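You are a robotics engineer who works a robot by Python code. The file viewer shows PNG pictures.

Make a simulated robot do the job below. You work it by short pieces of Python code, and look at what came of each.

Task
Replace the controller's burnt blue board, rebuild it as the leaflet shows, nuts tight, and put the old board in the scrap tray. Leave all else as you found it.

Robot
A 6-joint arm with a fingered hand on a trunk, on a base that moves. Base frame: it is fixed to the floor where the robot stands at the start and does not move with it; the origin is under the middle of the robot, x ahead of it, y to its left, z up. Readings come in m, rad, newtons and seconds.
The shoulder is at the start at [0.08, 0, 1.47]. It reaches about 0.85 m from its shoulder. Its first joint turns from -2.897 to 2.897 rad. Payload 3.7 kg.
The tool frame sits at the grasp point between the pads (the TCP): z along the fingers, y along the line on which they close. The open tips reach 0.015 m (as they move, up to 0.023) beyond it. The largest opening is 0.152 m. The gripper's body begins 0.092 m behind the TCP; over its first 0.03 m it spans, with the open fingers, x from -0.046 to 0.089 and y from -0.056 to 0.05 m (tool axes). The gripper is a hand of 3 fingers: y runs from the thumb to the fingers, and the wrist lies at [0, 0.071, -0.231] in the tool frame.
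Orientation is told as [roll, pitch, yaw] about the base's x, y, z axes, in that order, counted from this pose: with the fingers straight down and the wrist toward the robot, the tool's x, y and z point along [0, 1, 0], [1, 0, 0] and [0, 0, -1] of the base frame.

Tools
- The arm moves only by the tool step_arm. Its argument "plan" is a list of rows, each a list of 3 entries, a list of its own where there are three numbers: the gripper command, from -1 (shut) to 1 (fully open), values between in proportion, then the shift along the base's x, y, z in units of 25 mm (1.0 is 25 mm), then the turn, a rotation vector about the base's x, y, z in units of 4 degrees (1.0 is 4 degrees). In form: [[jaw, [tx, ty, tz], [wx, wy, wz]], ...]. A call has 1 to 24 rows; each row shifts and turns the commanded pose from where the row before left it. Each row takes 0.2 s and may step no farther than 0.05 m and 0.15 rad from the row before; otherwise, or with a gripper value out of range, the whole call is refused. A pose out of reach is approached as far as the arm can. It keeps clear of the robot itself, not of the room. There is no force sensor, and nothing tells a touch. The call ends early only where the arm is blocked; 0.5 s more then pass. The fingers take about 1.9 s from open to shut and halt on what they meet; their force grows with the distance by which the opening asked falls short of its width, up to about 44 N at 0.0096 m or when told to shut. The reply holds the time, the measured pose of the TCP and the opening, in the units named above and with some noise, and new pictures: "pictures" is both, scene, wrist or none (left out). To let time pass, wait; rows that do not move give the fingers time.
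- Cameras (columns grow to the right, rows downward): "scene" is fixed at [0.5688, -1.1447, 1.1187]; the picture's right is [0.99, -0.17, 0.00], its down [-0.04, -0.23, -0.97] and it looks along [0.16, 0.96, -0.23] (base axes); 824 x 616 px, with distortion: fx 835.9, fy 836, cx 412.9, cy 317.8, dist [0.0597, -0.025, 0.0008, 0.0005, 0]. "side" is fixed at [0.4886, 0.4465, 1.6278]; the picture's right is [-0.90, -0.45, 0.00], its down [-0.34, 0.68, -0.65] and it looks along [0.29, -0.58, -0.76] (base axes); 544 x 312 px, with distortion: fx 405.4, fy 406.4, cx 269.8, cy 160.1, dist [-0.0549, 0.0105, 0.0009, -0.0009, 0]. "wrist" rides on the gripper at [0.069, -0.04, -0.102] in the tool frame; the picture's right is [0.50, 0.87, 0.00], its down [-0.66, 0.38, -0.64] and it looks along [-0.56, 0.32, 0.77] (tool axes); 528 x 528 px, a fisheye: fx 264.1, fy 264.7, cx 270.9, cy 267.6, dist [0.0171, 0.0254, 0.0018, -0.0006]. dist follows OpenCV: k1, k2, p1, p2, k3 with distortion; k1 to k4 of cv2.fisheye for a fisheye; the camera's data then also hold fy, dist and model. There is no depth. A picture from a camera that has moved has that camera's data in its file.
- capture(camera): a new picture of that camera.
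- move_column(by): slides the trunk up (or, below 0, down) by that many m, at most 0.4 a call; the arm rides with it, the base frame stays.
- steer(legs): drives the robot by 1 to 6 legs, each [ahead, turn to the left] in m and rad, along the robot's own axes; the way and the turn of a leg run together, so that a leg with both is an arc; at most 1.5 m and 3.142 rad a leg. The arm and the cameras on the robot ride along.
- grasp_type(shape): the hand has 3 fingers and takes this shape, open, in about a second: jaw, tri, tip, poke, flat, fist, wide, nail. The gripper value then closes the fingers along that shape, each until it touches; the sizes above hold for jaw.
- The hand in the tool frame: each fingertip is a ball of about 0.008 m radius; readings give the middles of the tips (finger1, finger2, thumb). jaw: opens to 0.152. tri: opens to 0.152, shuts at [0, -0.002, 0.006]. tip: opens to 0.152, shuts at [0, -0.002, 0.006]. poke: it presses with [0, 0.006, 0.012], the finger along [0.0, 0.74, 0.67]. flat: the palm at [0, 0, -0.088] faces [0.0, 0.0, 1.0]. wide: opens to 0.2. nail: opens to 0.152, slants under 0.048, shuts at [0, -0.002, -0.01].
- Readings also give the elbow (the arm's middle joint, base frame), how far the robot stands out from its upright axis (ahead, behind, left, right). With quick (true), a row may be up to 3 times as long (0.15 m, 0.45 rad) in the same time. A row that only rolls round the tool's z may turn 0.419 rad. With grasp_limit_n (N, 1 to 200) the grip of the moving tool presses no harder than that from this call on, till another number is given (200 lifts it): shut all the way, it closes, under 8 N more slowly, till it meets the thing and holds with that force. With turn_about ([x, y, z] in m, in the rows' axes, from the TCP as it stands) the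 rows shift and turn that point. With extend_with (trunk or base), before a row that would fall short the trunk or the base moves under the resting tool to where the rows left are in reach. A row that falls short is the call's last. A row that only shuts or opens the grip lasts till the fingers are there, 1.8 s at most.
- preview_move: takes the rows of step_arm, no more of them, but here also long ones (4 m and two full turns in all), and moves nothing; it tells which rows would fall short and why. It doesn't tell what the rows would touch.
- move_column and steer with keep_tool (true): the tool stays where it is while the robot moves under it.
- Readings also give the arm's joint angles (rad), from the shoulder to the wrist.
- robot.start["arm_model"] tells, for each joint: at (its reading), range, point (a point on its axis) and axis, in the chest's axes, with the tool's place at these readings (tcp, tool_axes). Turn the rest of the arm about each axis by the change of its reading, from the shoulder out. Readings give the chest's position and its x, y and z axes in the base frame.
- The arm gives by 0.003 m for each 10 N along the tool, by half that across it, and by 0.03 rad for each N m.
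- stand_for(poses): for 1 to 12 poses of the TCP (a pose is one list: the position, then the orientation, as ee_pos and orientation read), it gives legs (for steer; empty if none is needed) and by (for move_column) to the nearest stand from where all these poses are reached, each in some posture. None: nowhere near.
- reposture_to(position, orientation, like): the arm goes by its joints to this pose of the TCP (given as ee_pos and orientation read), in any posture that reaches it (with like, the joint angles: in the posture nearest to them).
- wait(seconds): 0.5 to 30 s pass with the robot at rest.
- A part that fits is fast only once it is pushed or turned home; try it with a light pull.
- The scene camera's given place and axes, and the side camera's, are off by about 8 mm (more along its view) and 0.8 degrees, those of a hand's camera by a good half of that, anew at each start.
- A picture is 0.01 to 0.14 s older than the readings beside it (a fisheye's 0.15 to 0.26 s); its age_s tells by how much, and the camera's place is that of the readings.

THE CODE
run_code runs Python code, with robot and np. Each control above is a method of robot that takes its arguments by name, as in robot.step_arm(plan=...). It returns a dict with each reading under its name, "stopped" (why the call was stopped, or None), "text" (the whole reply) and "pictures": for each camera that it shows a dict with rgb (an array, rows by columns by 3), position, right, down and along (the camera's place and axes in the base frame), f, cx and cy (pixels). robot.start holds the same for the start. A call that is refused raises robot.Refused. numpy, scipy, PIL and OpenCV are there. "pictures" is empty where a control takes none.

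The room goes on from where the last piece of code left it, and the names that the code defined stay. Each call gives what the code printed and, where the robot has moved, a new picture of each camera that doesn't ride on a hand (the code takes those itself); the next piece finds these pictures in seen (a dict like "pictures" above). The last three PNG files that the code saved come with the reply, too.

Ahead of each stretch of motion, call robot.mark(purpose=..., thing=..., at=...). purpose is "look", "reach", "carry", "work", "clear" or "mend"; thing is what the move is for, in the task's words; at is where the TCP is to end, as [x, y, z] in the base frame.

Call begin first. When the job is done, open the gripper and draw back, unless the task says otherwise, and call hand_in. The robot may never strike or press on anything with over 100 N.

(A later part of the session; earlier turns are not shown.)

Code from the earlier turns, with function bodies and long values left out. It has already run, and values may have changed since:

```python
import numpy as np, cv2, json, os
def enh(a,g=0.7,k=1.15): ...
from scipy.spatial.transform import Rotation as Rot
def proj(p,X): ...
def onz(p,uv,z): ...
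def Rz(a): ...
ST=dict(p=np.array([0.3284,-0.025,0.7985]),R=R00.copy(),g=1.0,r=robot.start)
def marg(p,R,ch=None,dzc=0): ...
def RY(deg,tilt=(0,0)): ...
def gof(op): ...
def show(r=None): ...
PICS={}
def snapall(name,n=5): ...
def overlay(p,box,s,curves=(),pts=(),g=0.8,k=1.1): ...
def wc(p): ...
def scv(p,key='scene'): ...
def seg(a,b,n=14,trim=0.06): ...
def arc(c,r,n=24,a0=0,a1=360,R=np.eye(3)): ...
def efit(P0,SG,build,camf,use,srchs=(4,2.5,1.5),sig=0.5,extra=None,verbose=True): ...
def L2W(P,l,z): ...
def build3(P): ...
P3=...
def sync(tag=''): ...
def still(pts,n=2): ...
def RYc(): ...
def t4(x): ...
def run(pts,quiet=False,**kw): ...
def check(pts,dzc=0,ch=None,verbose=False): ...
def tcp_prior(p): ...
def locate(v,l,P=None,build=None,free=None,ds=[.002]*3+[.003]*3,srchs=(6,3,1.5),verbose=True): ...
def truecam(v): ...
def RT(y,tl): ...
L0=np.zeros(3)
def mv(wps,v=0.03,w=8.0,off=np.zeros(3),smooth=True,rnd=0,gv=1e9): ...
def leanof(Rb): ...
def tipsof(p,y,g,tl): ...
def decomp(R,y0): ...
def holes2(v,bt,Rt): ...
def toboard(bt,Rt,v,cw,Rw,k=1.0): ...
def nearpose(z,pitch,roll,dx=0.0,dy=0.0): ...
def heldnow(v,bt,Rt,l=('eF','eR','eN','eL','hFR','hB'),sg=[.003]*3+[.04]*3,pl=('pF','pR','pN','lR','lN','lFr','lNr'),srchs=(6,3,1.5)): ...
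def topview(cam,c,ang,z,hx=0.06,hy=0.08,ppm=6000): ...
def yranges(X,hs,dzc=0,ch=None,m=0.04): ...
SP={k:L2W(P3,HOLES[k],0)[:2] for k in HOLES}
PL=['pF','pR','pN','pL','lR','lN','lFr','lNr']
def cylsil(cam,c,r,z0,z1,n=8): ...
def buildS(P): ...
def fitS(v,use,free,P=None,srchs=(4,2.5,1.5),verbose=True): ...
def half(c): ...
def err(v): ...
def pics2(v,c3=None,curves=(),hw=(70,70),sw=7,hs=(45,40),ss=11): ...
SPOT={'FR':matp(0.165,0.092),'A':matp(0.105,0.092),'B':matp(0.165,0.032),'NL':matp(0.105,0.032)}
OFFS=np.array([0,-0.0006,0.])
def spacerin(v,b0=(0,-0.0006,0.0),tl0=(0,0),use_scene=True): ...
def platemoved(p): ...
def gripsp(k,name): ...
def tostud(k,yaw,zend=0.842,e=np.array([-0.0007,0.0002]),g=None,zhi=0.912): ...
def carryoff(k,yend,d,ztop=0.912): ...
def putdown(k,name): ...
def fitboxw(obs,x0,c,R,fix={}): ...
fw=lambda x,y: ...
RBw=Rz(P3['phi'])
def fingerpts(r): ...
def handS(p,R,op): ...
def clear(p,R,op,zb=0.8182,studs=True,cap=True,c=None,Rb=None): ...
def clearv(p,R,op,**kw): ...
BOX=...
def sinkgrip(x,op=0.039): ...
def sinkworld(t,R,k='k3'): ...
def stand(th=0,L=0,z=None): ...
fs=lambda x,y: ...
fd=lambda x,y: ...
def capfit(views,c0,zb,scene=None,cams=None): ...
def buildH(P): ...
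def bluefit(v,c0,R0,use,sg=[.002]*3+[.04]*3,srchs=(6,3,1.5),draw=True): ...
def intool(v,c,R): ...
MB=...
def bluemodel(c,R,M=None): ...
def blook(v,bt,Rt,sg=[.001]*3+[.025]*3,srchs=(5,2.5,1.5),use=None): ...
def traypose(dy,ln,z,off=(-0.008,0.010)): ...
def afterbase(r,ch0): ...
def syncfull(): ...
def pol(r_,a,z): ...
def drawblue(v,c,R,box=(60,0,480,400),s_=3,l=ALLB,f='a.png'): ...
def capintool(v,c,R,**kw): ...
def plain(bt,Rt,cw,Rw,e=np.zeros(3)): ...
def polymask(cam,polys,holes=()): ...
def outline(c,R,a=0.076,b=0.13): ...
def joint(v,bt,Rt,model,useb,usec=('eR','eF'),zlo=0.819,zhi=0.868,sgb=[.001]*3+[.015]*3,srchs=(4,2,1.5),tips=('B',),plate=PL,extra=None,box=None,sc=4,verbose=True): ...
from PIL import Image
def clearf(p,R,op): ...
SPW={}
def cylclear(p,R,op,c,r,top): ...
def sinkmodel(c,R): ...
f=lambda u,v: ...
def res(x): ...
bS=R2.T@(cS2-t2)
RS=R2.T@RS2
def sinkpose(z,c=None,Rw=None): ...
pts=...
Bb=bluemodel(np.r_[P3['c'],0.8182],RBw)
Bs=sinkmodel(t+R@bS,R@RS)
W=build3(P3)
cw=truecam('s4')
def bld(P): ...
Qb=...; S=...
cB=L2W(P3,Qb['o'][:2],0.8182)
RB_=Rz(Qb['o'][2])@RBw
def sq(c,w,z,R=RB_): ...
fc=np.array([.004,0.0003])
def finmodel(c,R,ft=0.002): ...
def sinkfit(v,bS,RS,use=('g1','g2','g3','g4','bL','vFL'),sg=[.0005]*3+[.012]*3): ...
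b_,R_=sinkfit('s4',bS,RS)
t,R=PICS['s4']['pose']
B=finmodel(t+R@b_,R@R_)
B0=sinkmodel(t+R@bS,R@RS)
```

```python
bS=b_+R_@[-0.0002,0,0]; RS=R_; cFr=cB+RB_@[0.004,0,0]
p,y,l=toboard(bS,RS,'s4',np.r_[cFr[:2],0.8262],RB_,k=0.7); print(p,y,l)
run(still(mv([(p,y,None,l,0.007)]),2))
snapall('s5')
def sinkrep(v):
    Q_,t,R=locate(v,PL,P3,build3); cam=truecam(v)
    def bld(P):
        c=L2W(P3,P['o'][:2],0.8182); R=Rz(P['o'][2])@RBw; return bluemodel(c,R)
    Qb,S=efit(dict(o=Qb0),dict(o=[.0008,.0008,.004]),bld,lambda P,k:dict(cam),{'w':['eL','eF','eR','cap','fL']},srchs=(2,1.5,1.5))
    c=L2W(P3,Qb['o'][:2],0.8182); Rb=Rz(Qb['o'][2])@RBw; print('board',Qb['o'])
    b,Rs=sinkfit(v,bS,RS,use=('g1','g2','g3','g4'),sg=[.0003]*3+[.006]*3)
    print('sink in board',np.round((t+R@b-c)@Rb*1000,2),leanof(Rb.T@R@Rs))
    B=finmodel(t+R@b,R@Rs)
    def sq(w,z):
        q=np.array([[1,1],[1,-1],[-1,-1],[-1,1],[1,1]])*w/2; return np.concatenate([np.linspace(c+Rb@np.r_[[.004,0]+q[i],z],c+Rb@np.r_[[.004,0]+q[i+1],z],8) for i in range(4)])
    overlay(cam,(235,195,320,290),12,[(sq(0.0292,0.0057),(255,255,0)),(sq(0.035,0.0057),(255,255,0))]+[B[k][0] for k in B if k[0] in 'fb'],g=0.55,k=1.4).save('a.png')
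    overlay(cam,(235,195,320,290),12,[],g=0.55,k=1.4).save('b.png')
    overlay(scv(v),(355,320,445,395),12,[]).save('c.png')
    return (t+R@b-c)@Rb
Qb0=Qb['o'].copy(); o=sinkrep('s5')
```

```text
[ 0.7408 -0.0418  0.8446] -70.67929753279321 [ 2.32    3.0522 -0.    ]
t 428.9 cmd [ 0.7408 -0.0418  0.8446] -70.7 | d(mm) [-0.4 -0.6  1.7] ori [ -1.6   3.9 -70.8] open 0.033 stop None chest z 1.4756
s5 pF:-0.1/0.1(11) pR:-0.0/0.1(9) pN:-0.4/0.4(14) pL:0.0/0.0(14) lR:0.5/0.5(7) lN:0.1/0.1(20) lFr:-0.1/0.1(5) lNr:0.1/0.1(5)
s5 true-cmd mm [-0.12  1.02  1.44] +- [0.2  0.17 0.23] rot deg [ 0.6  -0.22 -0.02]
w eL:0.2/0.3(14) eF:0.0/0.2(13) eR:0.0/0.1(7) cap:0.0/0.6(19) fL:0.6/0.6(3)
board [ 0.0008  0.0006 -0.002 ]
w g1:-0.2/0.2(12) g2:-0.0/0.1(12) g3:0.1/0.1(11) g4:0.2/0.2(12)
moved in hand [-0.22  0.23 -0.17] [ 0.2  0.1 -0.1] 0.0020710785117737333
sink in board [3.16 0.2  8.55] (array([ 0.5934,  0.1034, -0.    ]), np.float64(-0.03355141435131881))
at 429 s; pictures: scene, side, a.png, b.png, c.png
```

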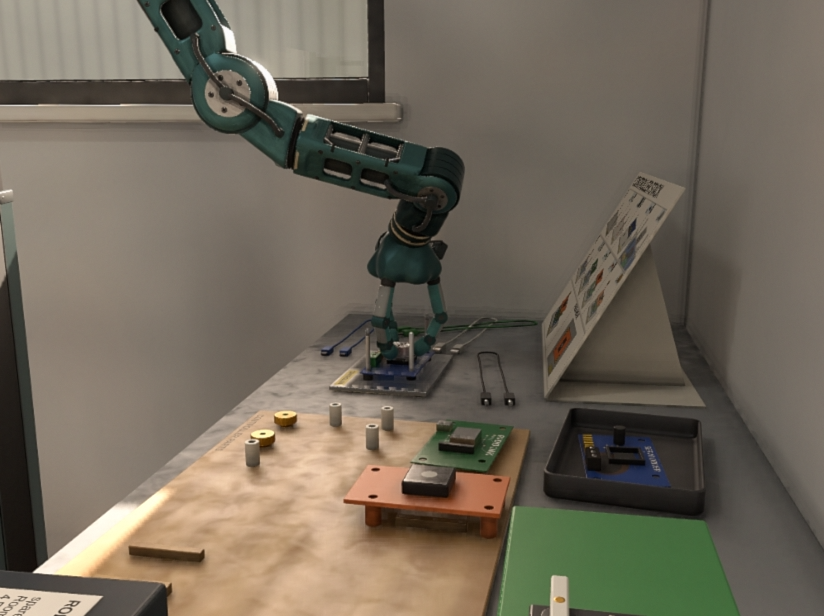

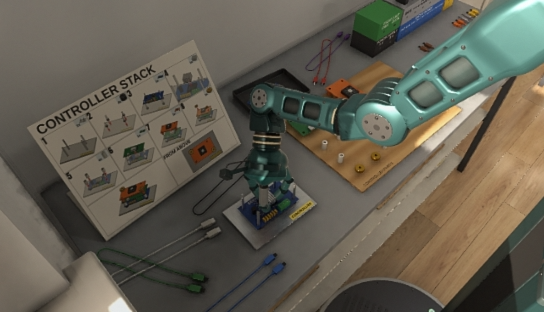

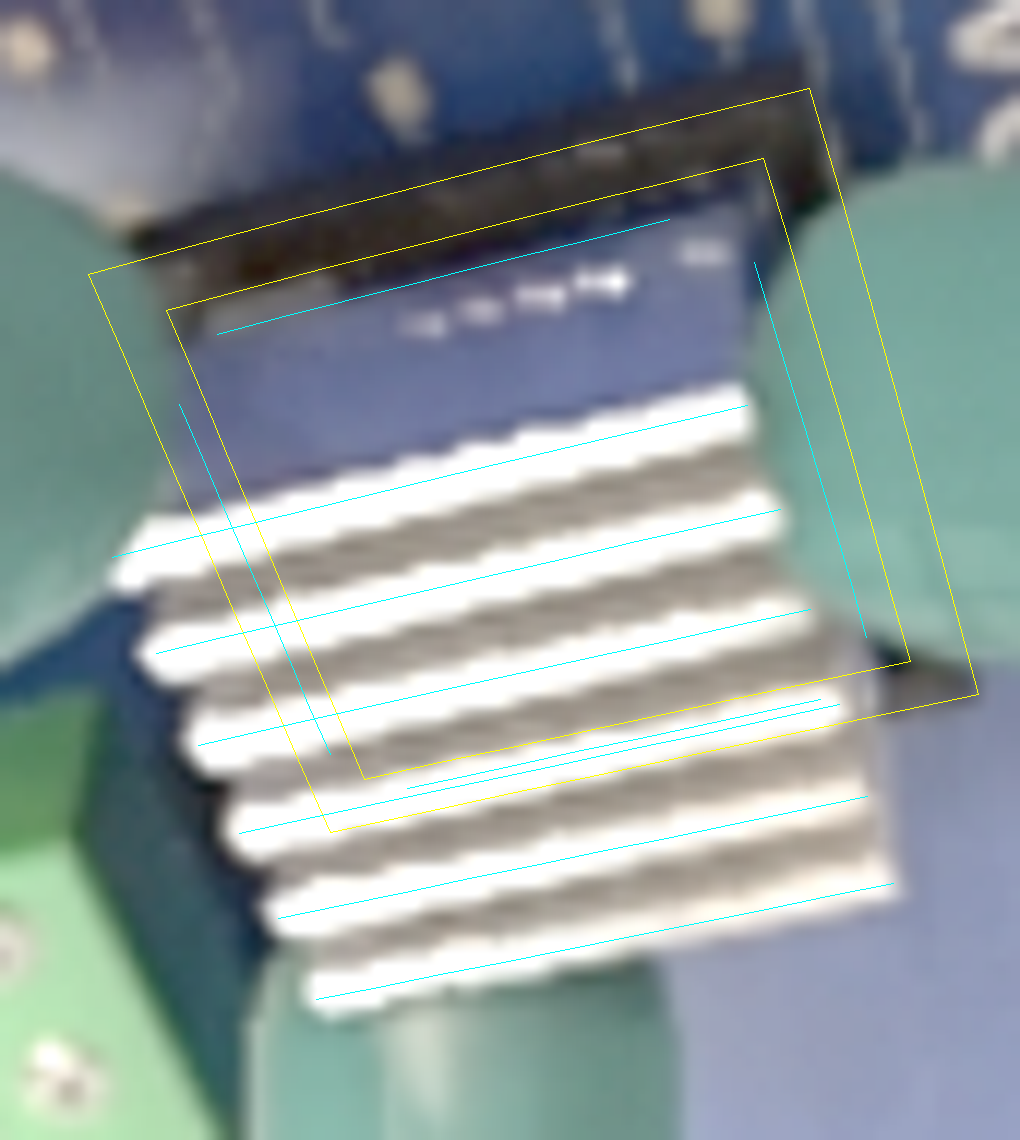

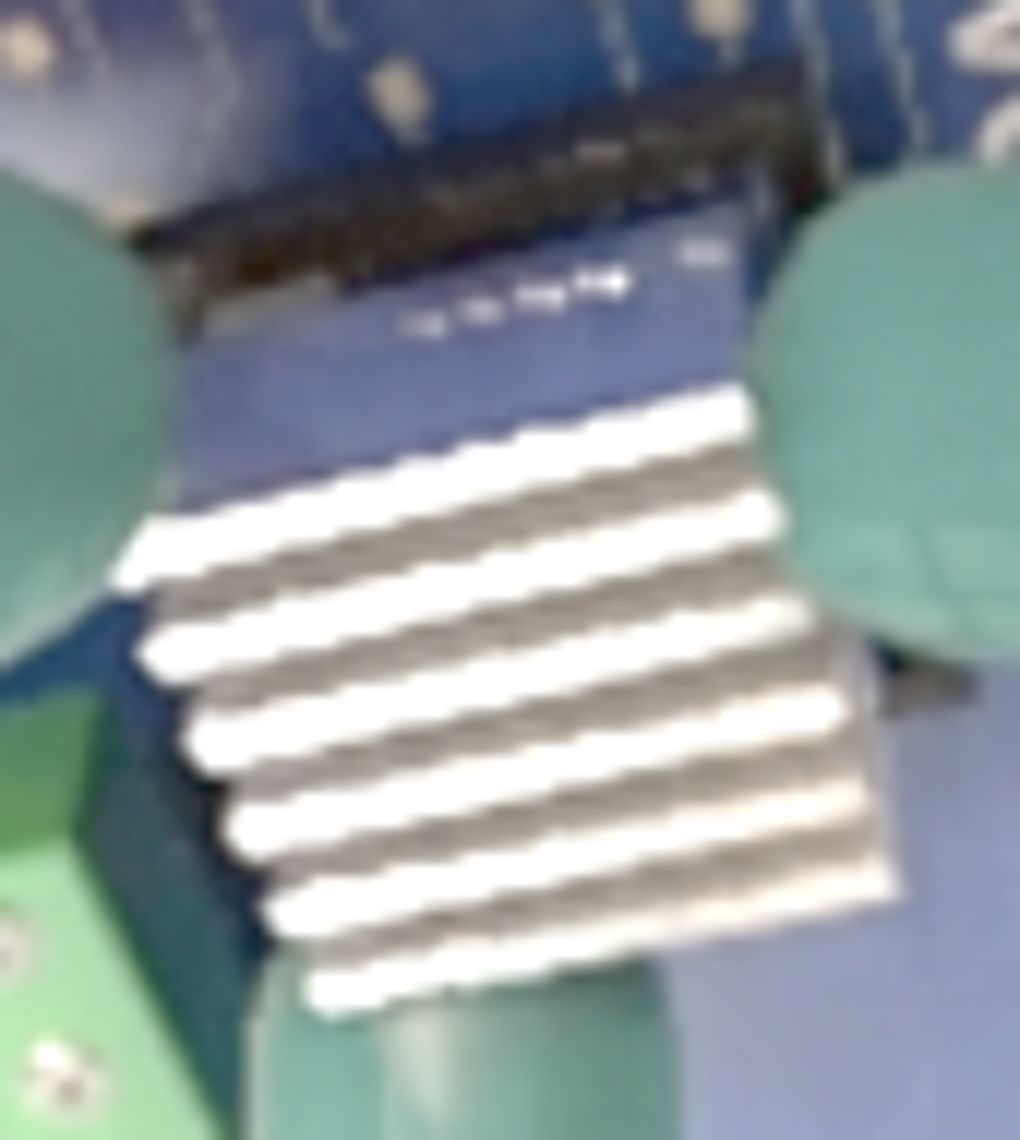

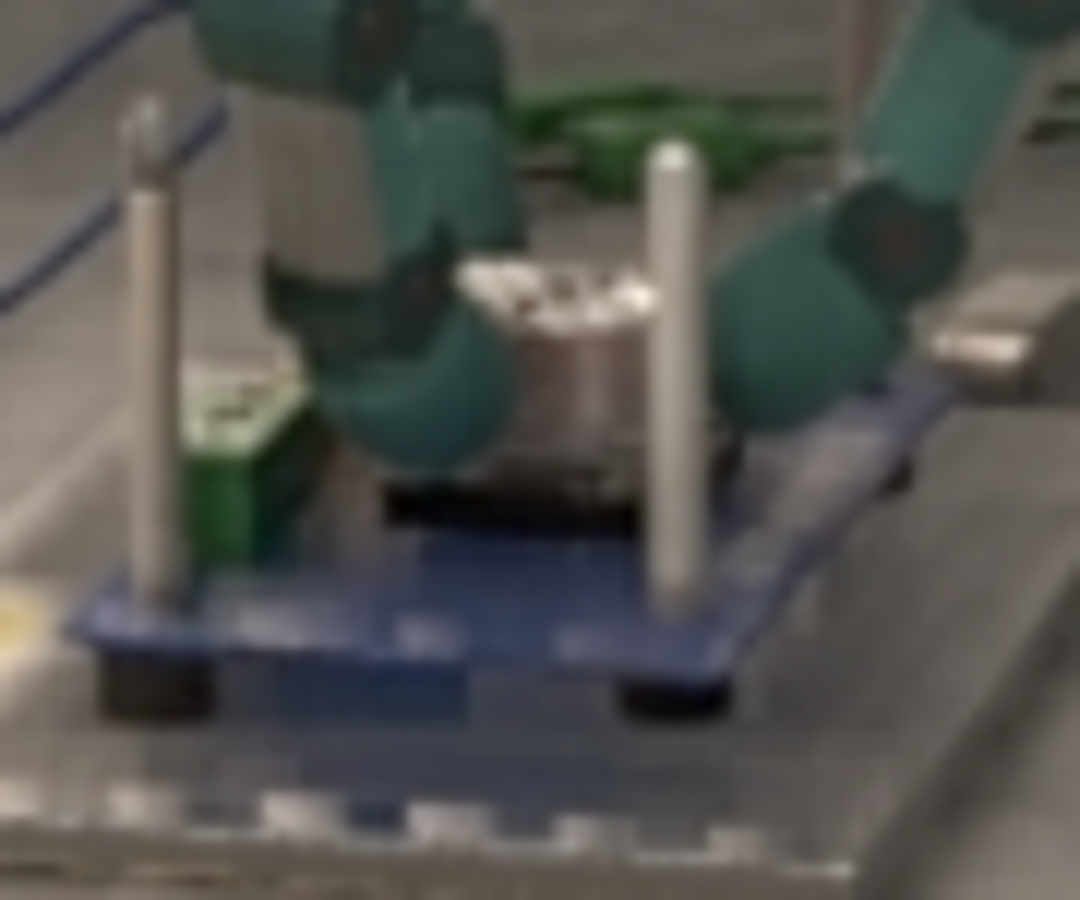

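```python
d=RB_@np.array([0.0009,-0.0002,0]); p0=ST['p'].copy(); l=ST['tilt']-RB_@np.array([0.4,0.1,0])*0
run(still(mv([(p0+d+[0,0,-0.0012],None,None,None,0.0016),(p0+d+[0,0,-0.0058],None,None,None,0.0016)],smooth=False),2))
snapall('s6'); o=sinkrep('s6')
```

```text
t 430.6 cmd [ 0.7415 -0.0424  0.8388] -70.7 | d(mm) [ 0.4 -0.8  0.5] ori [ -1.6   3.9 -70.8] open 0.033 stop None chest z 1.4756
s6 pF:-0.1/0.1(11) pR:-0.2/0.2(9) pN:-0.5/0.5(14) pL:0.0/0.0(14) lR:0.5/0.5(7) lN:0.1/0.1(20) lFr:-0.0/0.0(5) lNr:0.1/0.1(5)
s6 true-cmd mm [0.39 0.22 1.64] +- [0.19 0.16 0.23] rot deg [ 0.58 -0.22  0.01]
w eL:0.2/0.2(14) eF:-0.0/0.2(13) eR:0.1/0.1(7) cap:-0.1/0.6(18) fL:0.5/0.5(2)
board [ 0.0008  0.0009 -0.0013]
w g1:-0.3/0.3(12) g2:0.0/0.2(12) g3:0.1/0.2(11) g4:0.2/0.2(11)
moved in hand [-0.19  0.2  -0.15] [ 0.2  0.  -0.2] 0.0020702142524148853
sink in board [ 4.79 -0.79  2.92] (array([ 0.5512,  0.1794, -0.    ]), np.float64(0.058368300996539786))
at 431 s; pictures: scene, side, a.png, b.png, c.png
```

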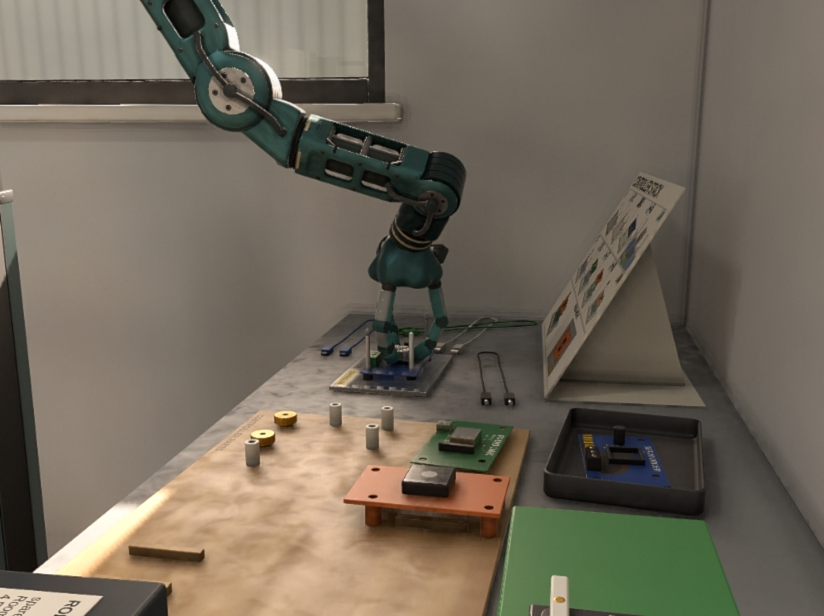

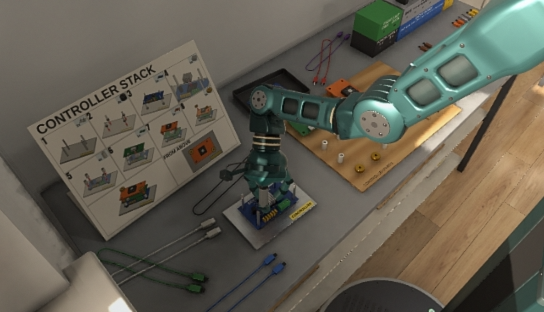

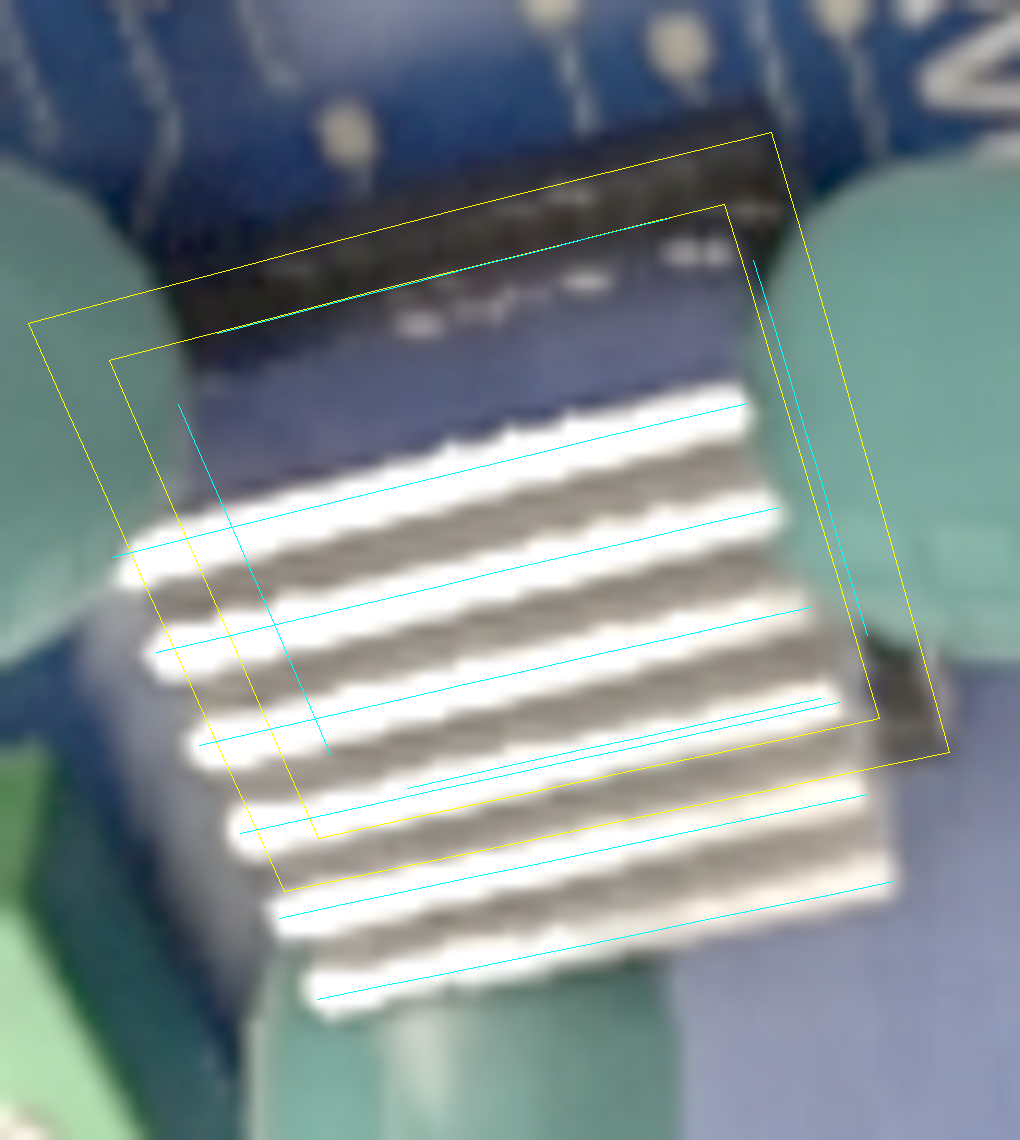

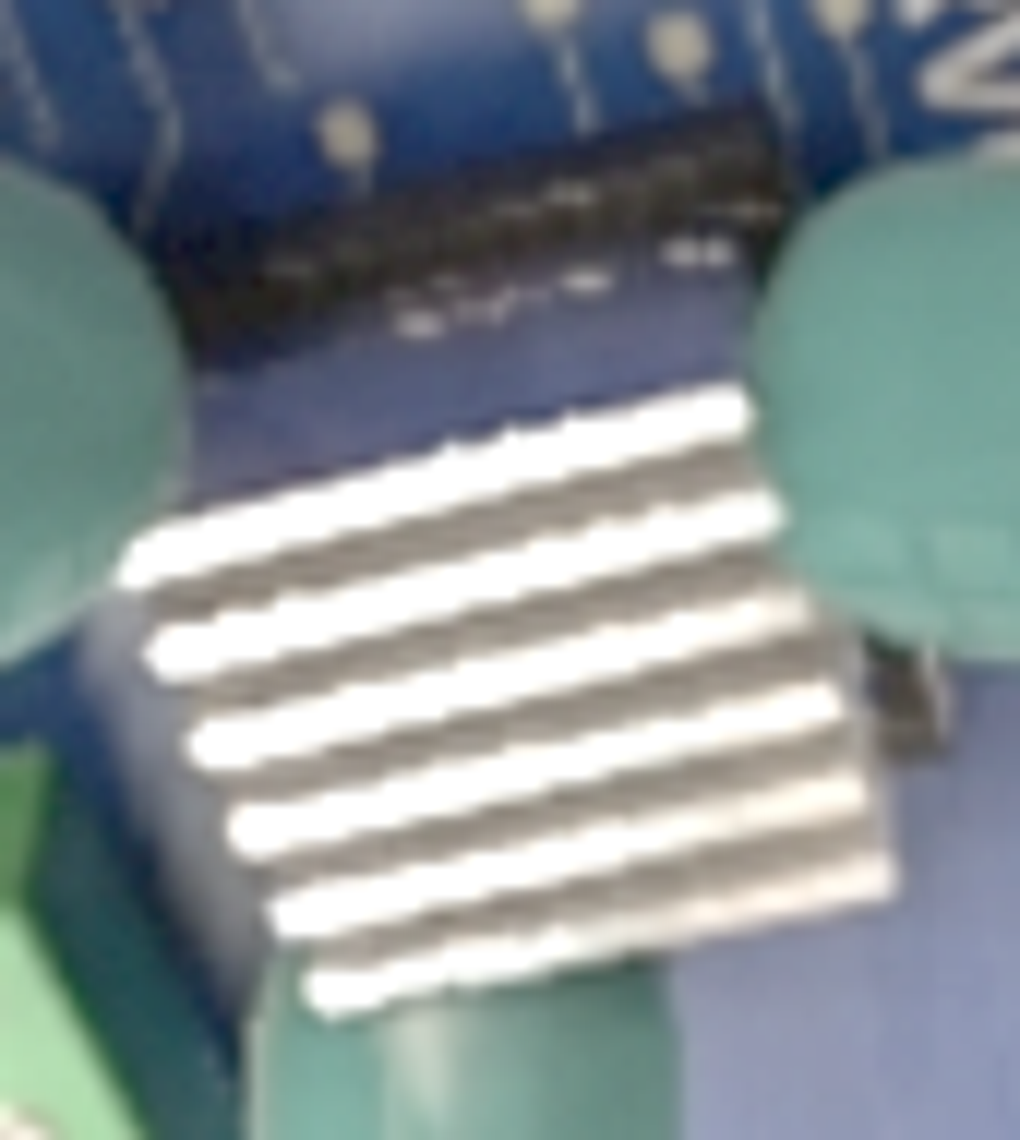

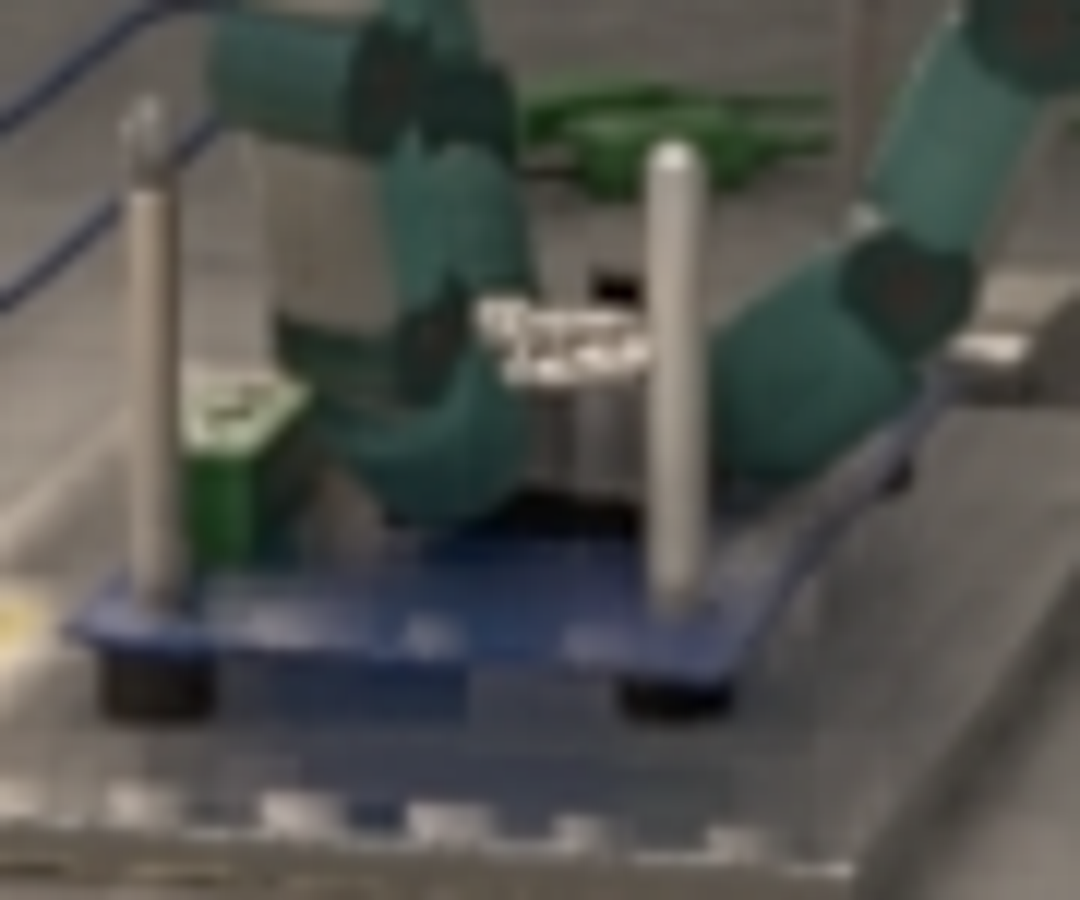

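```python
d=RB_@np.array([-0.0004,0.0003,-0.0012])
run([(ST['p']+d,ST['yaw'],ST['g'],ST['tilt'])]*2,quiet=True)
robot.mark(purpose='clear',thing='heat sink',at=[0.741,-0.042,0.905])
run(still([(ST['p'],ST['yaw'],gof(0.039),ST['tilt'])],1))
snapall('s7')
overlay(wc('s7'),(215,180,340,300),8,[],g=0.7,k=1.1).save('a.png')
```

```text
t 433.0 cmd [ 0.7413 -0.0419  0.8376] -70.7 | d(mm) [0.1 0.9 1.2] ori [ -1.6   3.9 -70.8] open 0.0379 stop None chest z 1.4756
at 433 s; pictures: scene, side, a.png
```

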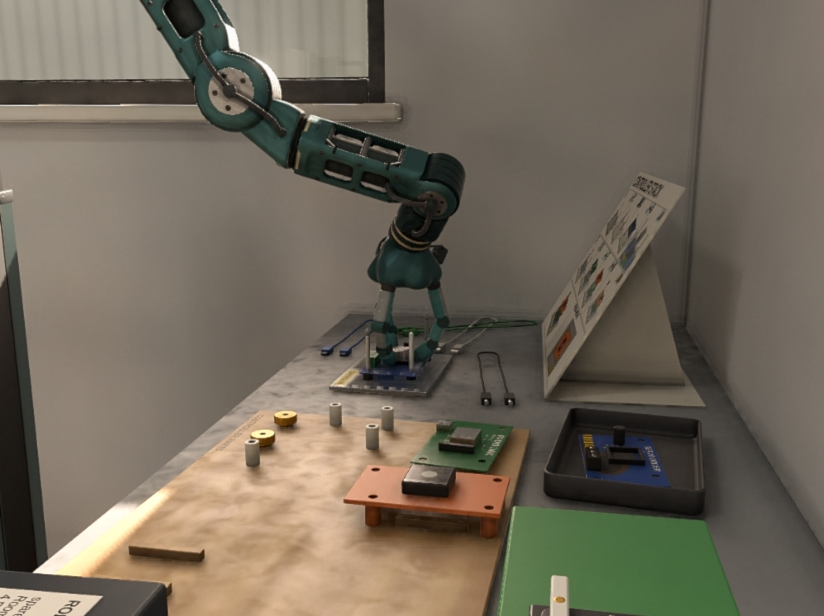

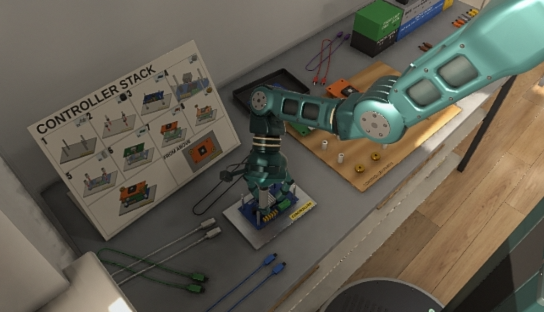

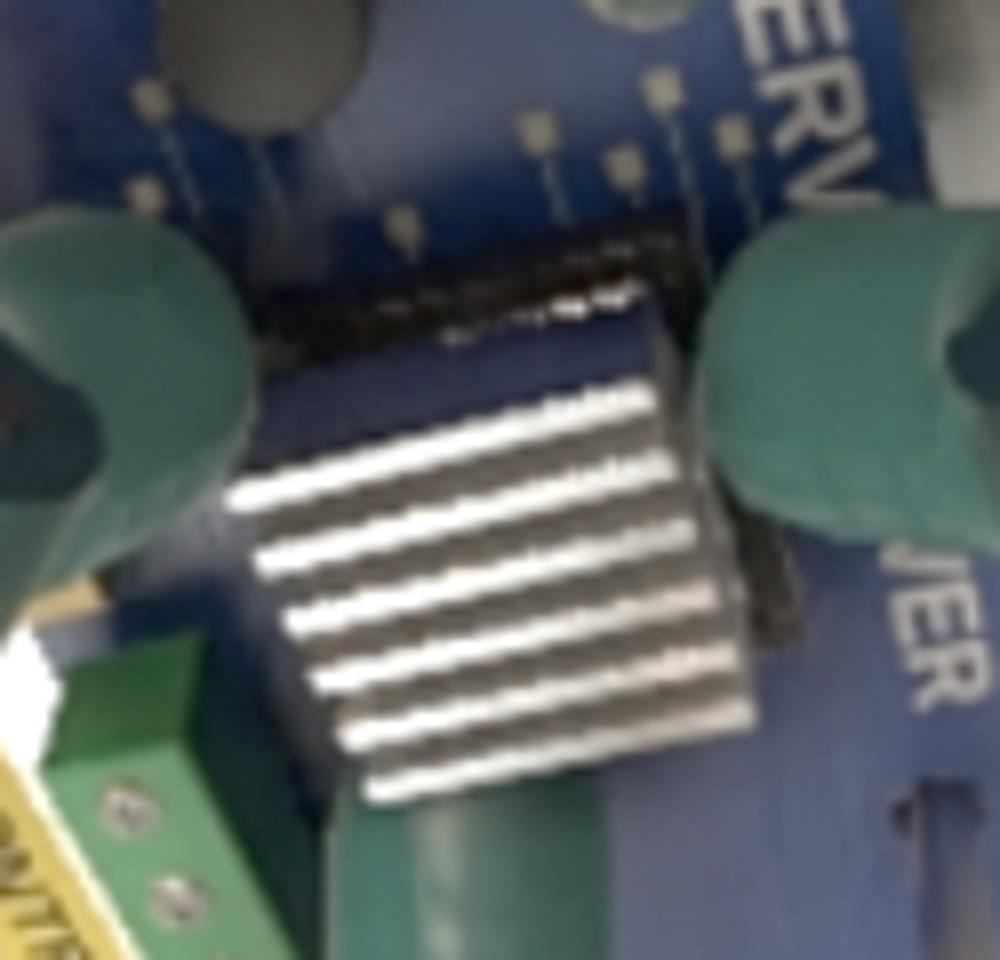

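```python
_fp0=fingerpts
def fingerpts(r):
    S=_fp0(r); tip=np.array([r,0.006]); a=np.radians(np.interp(r,[.012,.0295,.055,.068],[47,33,18,10])); ax=np.array([np.sin(a),-np.cos(a)]); back=np.array([np.cos(a),np.sin(a)])
    E=[(*(tip+ax*s_+back*0.005)[[0]],l,(tip+ax*s_+back*0.005)[1],0.0075) for s_ in(0.012,0.016,0.020) for l in(-0.003,0.003)]
    return np.r_[S,np.array(E)]
BOX['sink']=(-0.0103,0.0185,-0.0143,0.0147,0.0175)
def spclear(k,y,op=0.024):
    p=np.r_[SP[k],0.8415]-RY(y)@OFFS; c=clearf(p,RY(y),op); c.pop(k); c.pop('board')
    for j in SP:
        if j!=k: c['sp'+j]=cylclear(p,RY(y),op,np.r_[SP[j],0],0.007,0.8422)
    m=min(c,key=c.get); return round(float(c[m]),1),m,round(min(marg(p+[0,0,h],RY(y))[1] for h in(0,0.04,0.075)),2)
for k in SP:
    print(k,[(y,)+spclear(k,y) for y in range(-170,-65,10)])
SPW['A']=onz(scv('s7'),[252,441.5],0.830)+[0.001,-0.0033,0]
for k in('FR','B','NL'): SPW[k]=np.r_[SPOT[k][:2],0.830]
print(SPW)
for k in SPW: print(k,[(y,round(min(marg(SPW[k]+[0,0,h],RY(y))[1] for h in(0,0.04,0.075)),2)) for y in range(-190,-95,10)])
```

```text
A [(-170, 4.2, 'term', np.float64(0.25)), (-160, 2.8, 'term', np.float64(0.48)), (-150, -0.5, 'term', np.float64(0.68)), (-140, -4.0, 'term', np.float64(0.64)), (-130, -6.5, 'term', np.float64(0.53)), (-120, -6.5, 'term', np.float64(0.42)), (-110, -6.5, 'term', np.float64(0.31)), (-100, -6.5, 'term', np.float64(0.21)), (-90, -6.5, 'term', np.float64(0.11)), (-80, -6.5, 'term', np.float64(0.01)), (-70, -3.7, 'term', np.float64(-0.07))]
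B [(-170, 5.0, 'sink', np.float64(-0.06)), (-160, 2.9, 'cap', np.float64(0.18)), (-150, -1.7, 'NL', np.float64(0.4)), (-140, -5.3, 'cap', np.float64(0.61)), (-130, -7.0, 'cap', np.float64(0.65)), (-120, -7.0, 'cap', np.float64(0.58)), (-110, -7.0, 'cap', np.float64(0.5)), (-100, -7.0, 'cap', np.float64(0.42)), (-90, -3.9, 'cap', np.float64(0.33)), (-80, 0.3, 'cap', np.float64(0.24)), (-70, 3.5, 'sink', np.float64(0.15))]
NL [(-170, -2.5, 'pins', np.float64(-0.11)), (-160, -2.5, 'pins', np.float64(0.08)), (-150, -1.5, 'pins', np.float64(0.31)), (-140, 1.2, 'pins', np.float64(0.52)), (-130, -1.4, 'cap', np.float64(0.72)), (-120, -4.8, 'cap', np.float64(0.64)), (-110, -5.6, 'cap', np.float64(0.53)), (-100, -5.6, 'cap', np.float64(0.43)), (-90, -5.1, 'cap', np.float64(0.33)), (-80, -4.9, 'B', np.float64(0.23)), (-70, -2.5, 'pins', np.float64(0.13))]
FR [(-170, 4.5, 'sink', np.float64(0.25)), (-160, 9.1, 'sink', np.float64(0.47)), (-150, 7.2, 'A', np.float64(0.67)), (-140, -1.8, 'A', np.float64(0.67)), (-130, -3.4, 'A', np.float64(0.57)), (-120, -1.8, 'A', np.float64(0.47)), (-110, -1.6, 'sink', np.float64(0.36)), (-100, -4.3, 'sink', np.float64(0.26)), (-90, -3.8, 'sink', np.float64(0.17)), (-80, -3.9, 'sink', np.float64(0.08)), (-70, -2.0, 'sink', np.float64(0.0))]
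{'NL': array([ 0.6353, -0.2548,  0.83  ]), 'B': array([ 0.6908, -0.2775,  0.83  ]), 'FR': array([ 0.6682, -0.333 ,  0.83  ]), 'A': array([ 0.5465, -0.3588,  0.83  ])}
NL [(-190, np.float64(0.54)), (-180, np.float64(0.74)), (-170, np.float64(0.66)), (-160, np.float64(0.55)), (-150, np.float64(0.44)), (-140, np.float64(0.33)), (-130, np.float64(0.23)), (-120, np.float64(0.13)), (-110, np.float64(0.04)), (-100, np.float64(-0.04))]
B [(-190, np.float64(0.47)), (-180, np.float64(0.68)), (-170, np.float64(0.69)), (-160, np.float64(0.62)), (-150, np.float64(0.52)), (-140, np.float64(0.42)), (-130, np.float64(0.33)), (-120, np.float64(0.23)), (-110, np.float64(0.15)), (-100, np.float64(0.07))]
FR [(-190, np.float64(0.64)), (-180, np.float64(0.58)), (-170, np.float64(0.52)), (-160, np.float64(0.44)), (-150, np.float64(0.36)), (-140, np.float64(0.27)), (-130, np.float64(0.19)), (-120, np.float64(0.1)), (-110, np.float64(0.02)), (-100, np.float64(-0.06))]
A [(-190, np.float64(0.64)), (-180, np.float64(0.54)), (-170, np.float64(0.43)), (-160, np.float64(0.33)), (-150, np.float64(0.23)), (-140, np.float64(0.13)), (-130, np.float64(0.05)), (-120, np.float64(-0.03)), (-110, np.float64(-0.1)), (-100, np.float64(-0.15))]
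at 433 s; pictures: none, as the robot has not moved
```

```python
YS=dict(A=-165,B=-161,NL=-140,FR=-158)
def tomatsp(k,yaw,zup=0.908,yup=None,zend=0.8305,e=np.array([-0.0003,0.0,0.0])):
    g0=ST['p']+RYc()@OFFS; X=np.r_[SPW[k][:2],0]-e; u=(X-g0)[:2]; u=np.r_[u/np.linalg.norm(u),0]; mid=g0+(X-g0)*0.35; mid[2]=zup+0.003
    y0=ST['yaw'] if yup is None else yup
    return mv([([*g0[:2],g0[2]+0.012],None,None,None,0.009),([*g0[:2],zup-0.016],None,None,None,0.015),([*g0[:2],zup],y0,None,None,0.015),(mid,y0+(yaw-y0)*0.4,gof(0.024),ST['tilt']*0.6,0.04),(X-0.02*u+[0,0,0.872],yaw,None,L0,0.042),(X+[0,0,0.860],None,None,None,0.02),(X+[0,0,zend+0.008],None,None,None,0.012),(X+[0,0,zend],None,None,None,0.006)],off=OFFS,rnd=0.6,smooth=False)
sync()
pts=tomatsp('FR',-158,yup=-79); print(len(pts),check(pts))
for x in pts: print(np.round(x[0],4),round(x[1],1),round(float(min(clearf(x[0],RT(x[1],x[3]),0.038).values())),1))
```

```text
sync  [-0.5 -0.1  0.4]
20 0.12
[ 0.7408 -0.042   0.8469] -70.7 2.5
[ 0.7408 -0.042   0.859 ] -70.7 10.0
[ 0.7408 -0.042   0.8736] -70.7 13.6
[ 0.7408 -0.042   0.8881] -71.2 20.4
[ 0.7405 -0.043   0.9021] -76.2 27.7
[ 0.7368 -0.0579  0.9084] -83.9 22.6
[ 0.7305 -0.0829  0.9092] -91.6 18.8
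[ 0.7242 -0.1079  0.9099] -99.4 25.4
[ 0.718  -0.1329  0.9105] -107.1 26.9
[ 0.7113 -0.1594  0.9074] -114.9 43.5
[ 0.7044 -0.1871  0.9011] -122.6 62.7
[ 0.6974 -0.2149  0.8947] -130.4 87.0
[ 0.6905 -0.2426  0.8884] -138.1 113.8
[ 0.6836 -0.2703  0.882 ] -145.8 141.2
[ 0.6767 -0.2979  0.8756] -153.5 167.9
[ 0.6711 -0.3205  0.8676] -157.8 189.5
[ 0.6682 -0.332   0.8572] -158.0 198.3
[ 0.6679 -0.3332  0.8458] -158.0 196.6
[ 0.6679 -0.3332  0.8365] -158.0 193.7
[ 0.6679 -0.3332  0.8305] -158.0 192.1
at 433 s; pictures: scene, side
```

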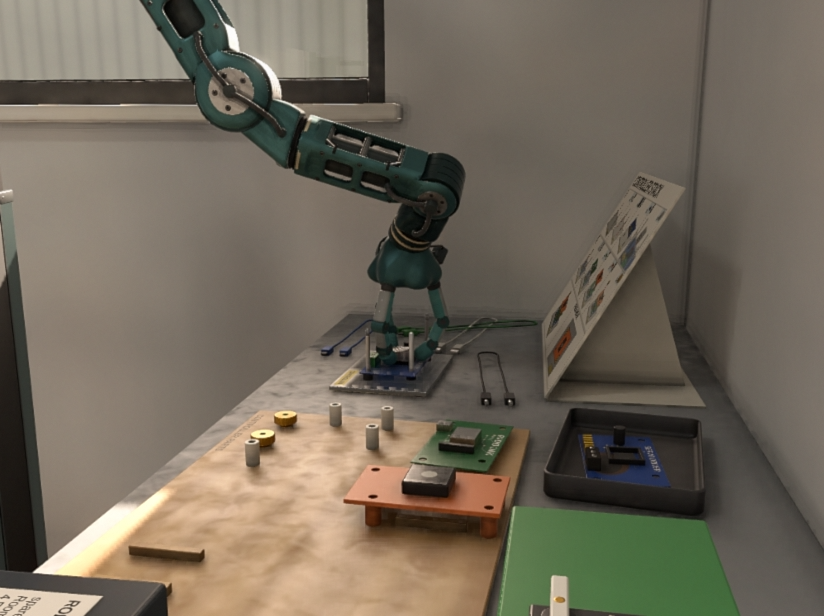

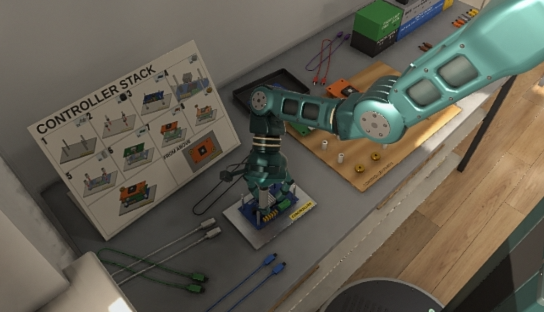

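```python
def abovesp(k,yaw,zup=0.908,yup=None,e=np.array([-0.0003,0.0,0.0])):
    g0=ST['p']+RYc()@OFFS; X=np.r_[SPW[k][:2],0]-e; u=(X-g0)[:2]; u=np.r_[u/np.linalg.norm(u),0]; mid=g0+(X-g0)*0.35; mid[2]=zup+0.003
    y0=ST['yaw'] if yup is None else yup
    return mv([([*g0[:2],g0[2]+0.012],None,None,None,0.009),([*g0[:2],zup-0.016],None,None,None,0.015),([*g0[:2],zup],y0,None,None,0.015),(mid,y0+(yaw-y0)*0.4,gof(0.024),ST['tilt']*0.6,0.04),(X-0.02*u+[0,0,0.870],yaw,None,L0,0.042),(X+[0,0,0.853],None,None,None,0.016)],off=OFFS,rnd=0.6,smooth=False)
def findsp(v,k):
    cam=wc(v)
    def bld(P): c=np.r_[P['c'],0.830]; return {'o':arc(c,0.00705,28),'i':arc(c,0.00385,20),'s':cylsil(cam,c,0.007,0.808,0.828,6)}
    Q,S=efit(dict(c=SPW[k][:2]),dict(c=0.003),bld,lambda P,k_:dict(cam),{v:['o','i','s']},srchs=(6,3,1.5))
    B=bld(Q); u=proj(cam,np.r_[Q['c'],0.825])[0].astype(int); overlay(cam,(u[0]-45,u[1]-45,u[0]+45,u[1]+45),8,[B['o'][0],B['i'][0]]).save('a.png')
    e=tcp_prior(PICS[v])[0]-ST['p']; print('spacer',Q['c'],'vs expected',np.round((Q['c']-SPW[k][:2])*1000,1),'arm err',np.round(e*1000,1)); return np.r_[Q['c'],0.830],e
pts=abovesp('FR',-158,yup=-79)
run(pts[:5],quiet=True) if False else None
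robot.mark(purpose='reach',thing='white spacer',at=[float(a) for a in SPW['FR']])
run(still(pts,2)); sync()
snapall('w0'); X,e=findsp('w0','FR')
overlay(scv('w0'),(350,305,450,395),8,[]).save('b.png')
```

```text
t 437.1 cmd [ 0.6679 -0.3332  0.853 ] -158.0 | d(mm) [ 1.8  0.9 -0.6] ori [   0.5    0.1 -158. ] open 0.0246 stop None chest z 1.4756
w0 o:-0.2/0.4(28) i:-0.8/0.8(20) s:0.6/0.9(11)
spacer [ 0.6659 -0.3313] vs expected [-2.3  1.8] arm err [0.9 0.7 0. ]
at 437 s; pictures: scene, side, a.png, b.png
```

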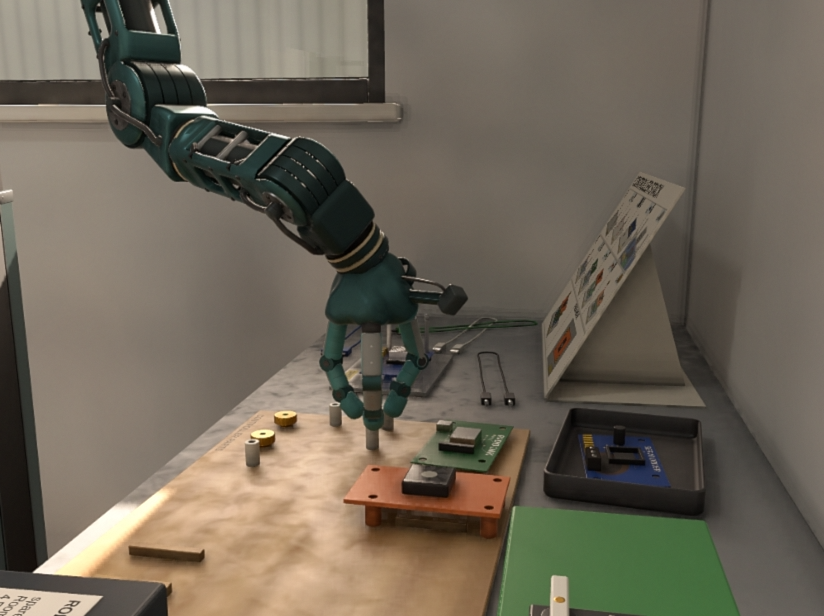

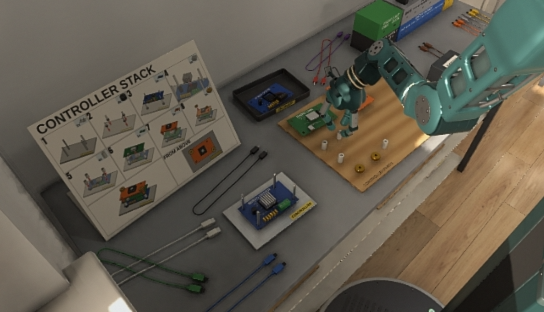

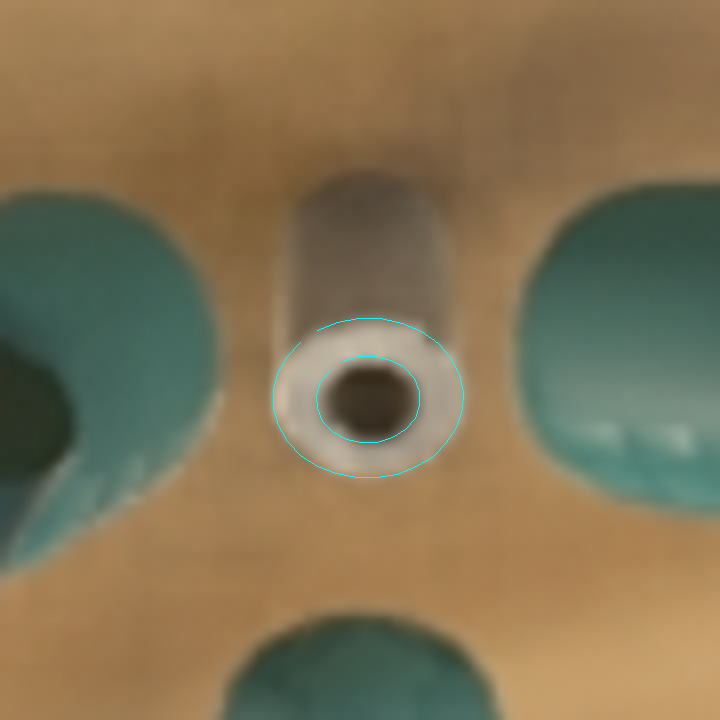

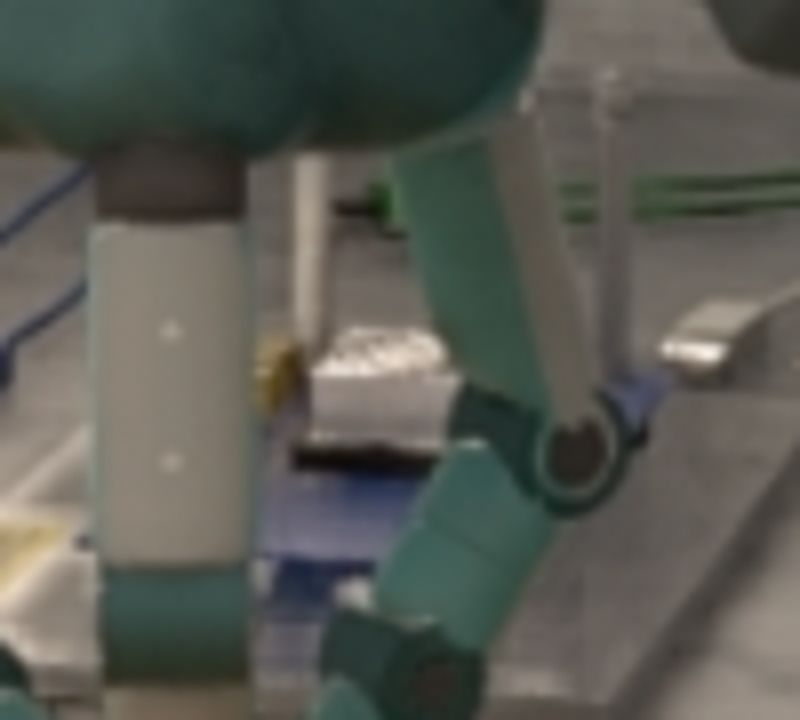

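```python
def downsp(X,e,zend=0.8308):
    G=np.r_[X[:2]-e[:2],0]
    run(still(mv([(G+[0,0,0.845],None,None,None,0.009),(G+[0,0,zend],None,None,None,0.008)],off=OFFS,smooth=False),2),quiet=True)
downsp(X+[0.0004,-0.0003,0],e)
snapall('w1'); c,tl=spacerin('w1',b0=(0,-0.0006,0.0008)); show()
```

```text
w1 o:0.1/0.3(28) i:0.6/0.6(20) b:0.1/0.1(9)
w1 spacer top in tool [-1.19  0.11  3.07] [0.63 0.39 0.99] tilt [0.8 0.3] [1.  0.9]
t 438.1 cmd [ 0.6649 -0.3324  0.8308] -158.0 | d(mm) [-0.6 -0.7  0.2] ori [   0.5    0.1 -158. ] open 0.0246 stop None chest z 1.4756
at 438 s; pictures: scene, side, a.png
```

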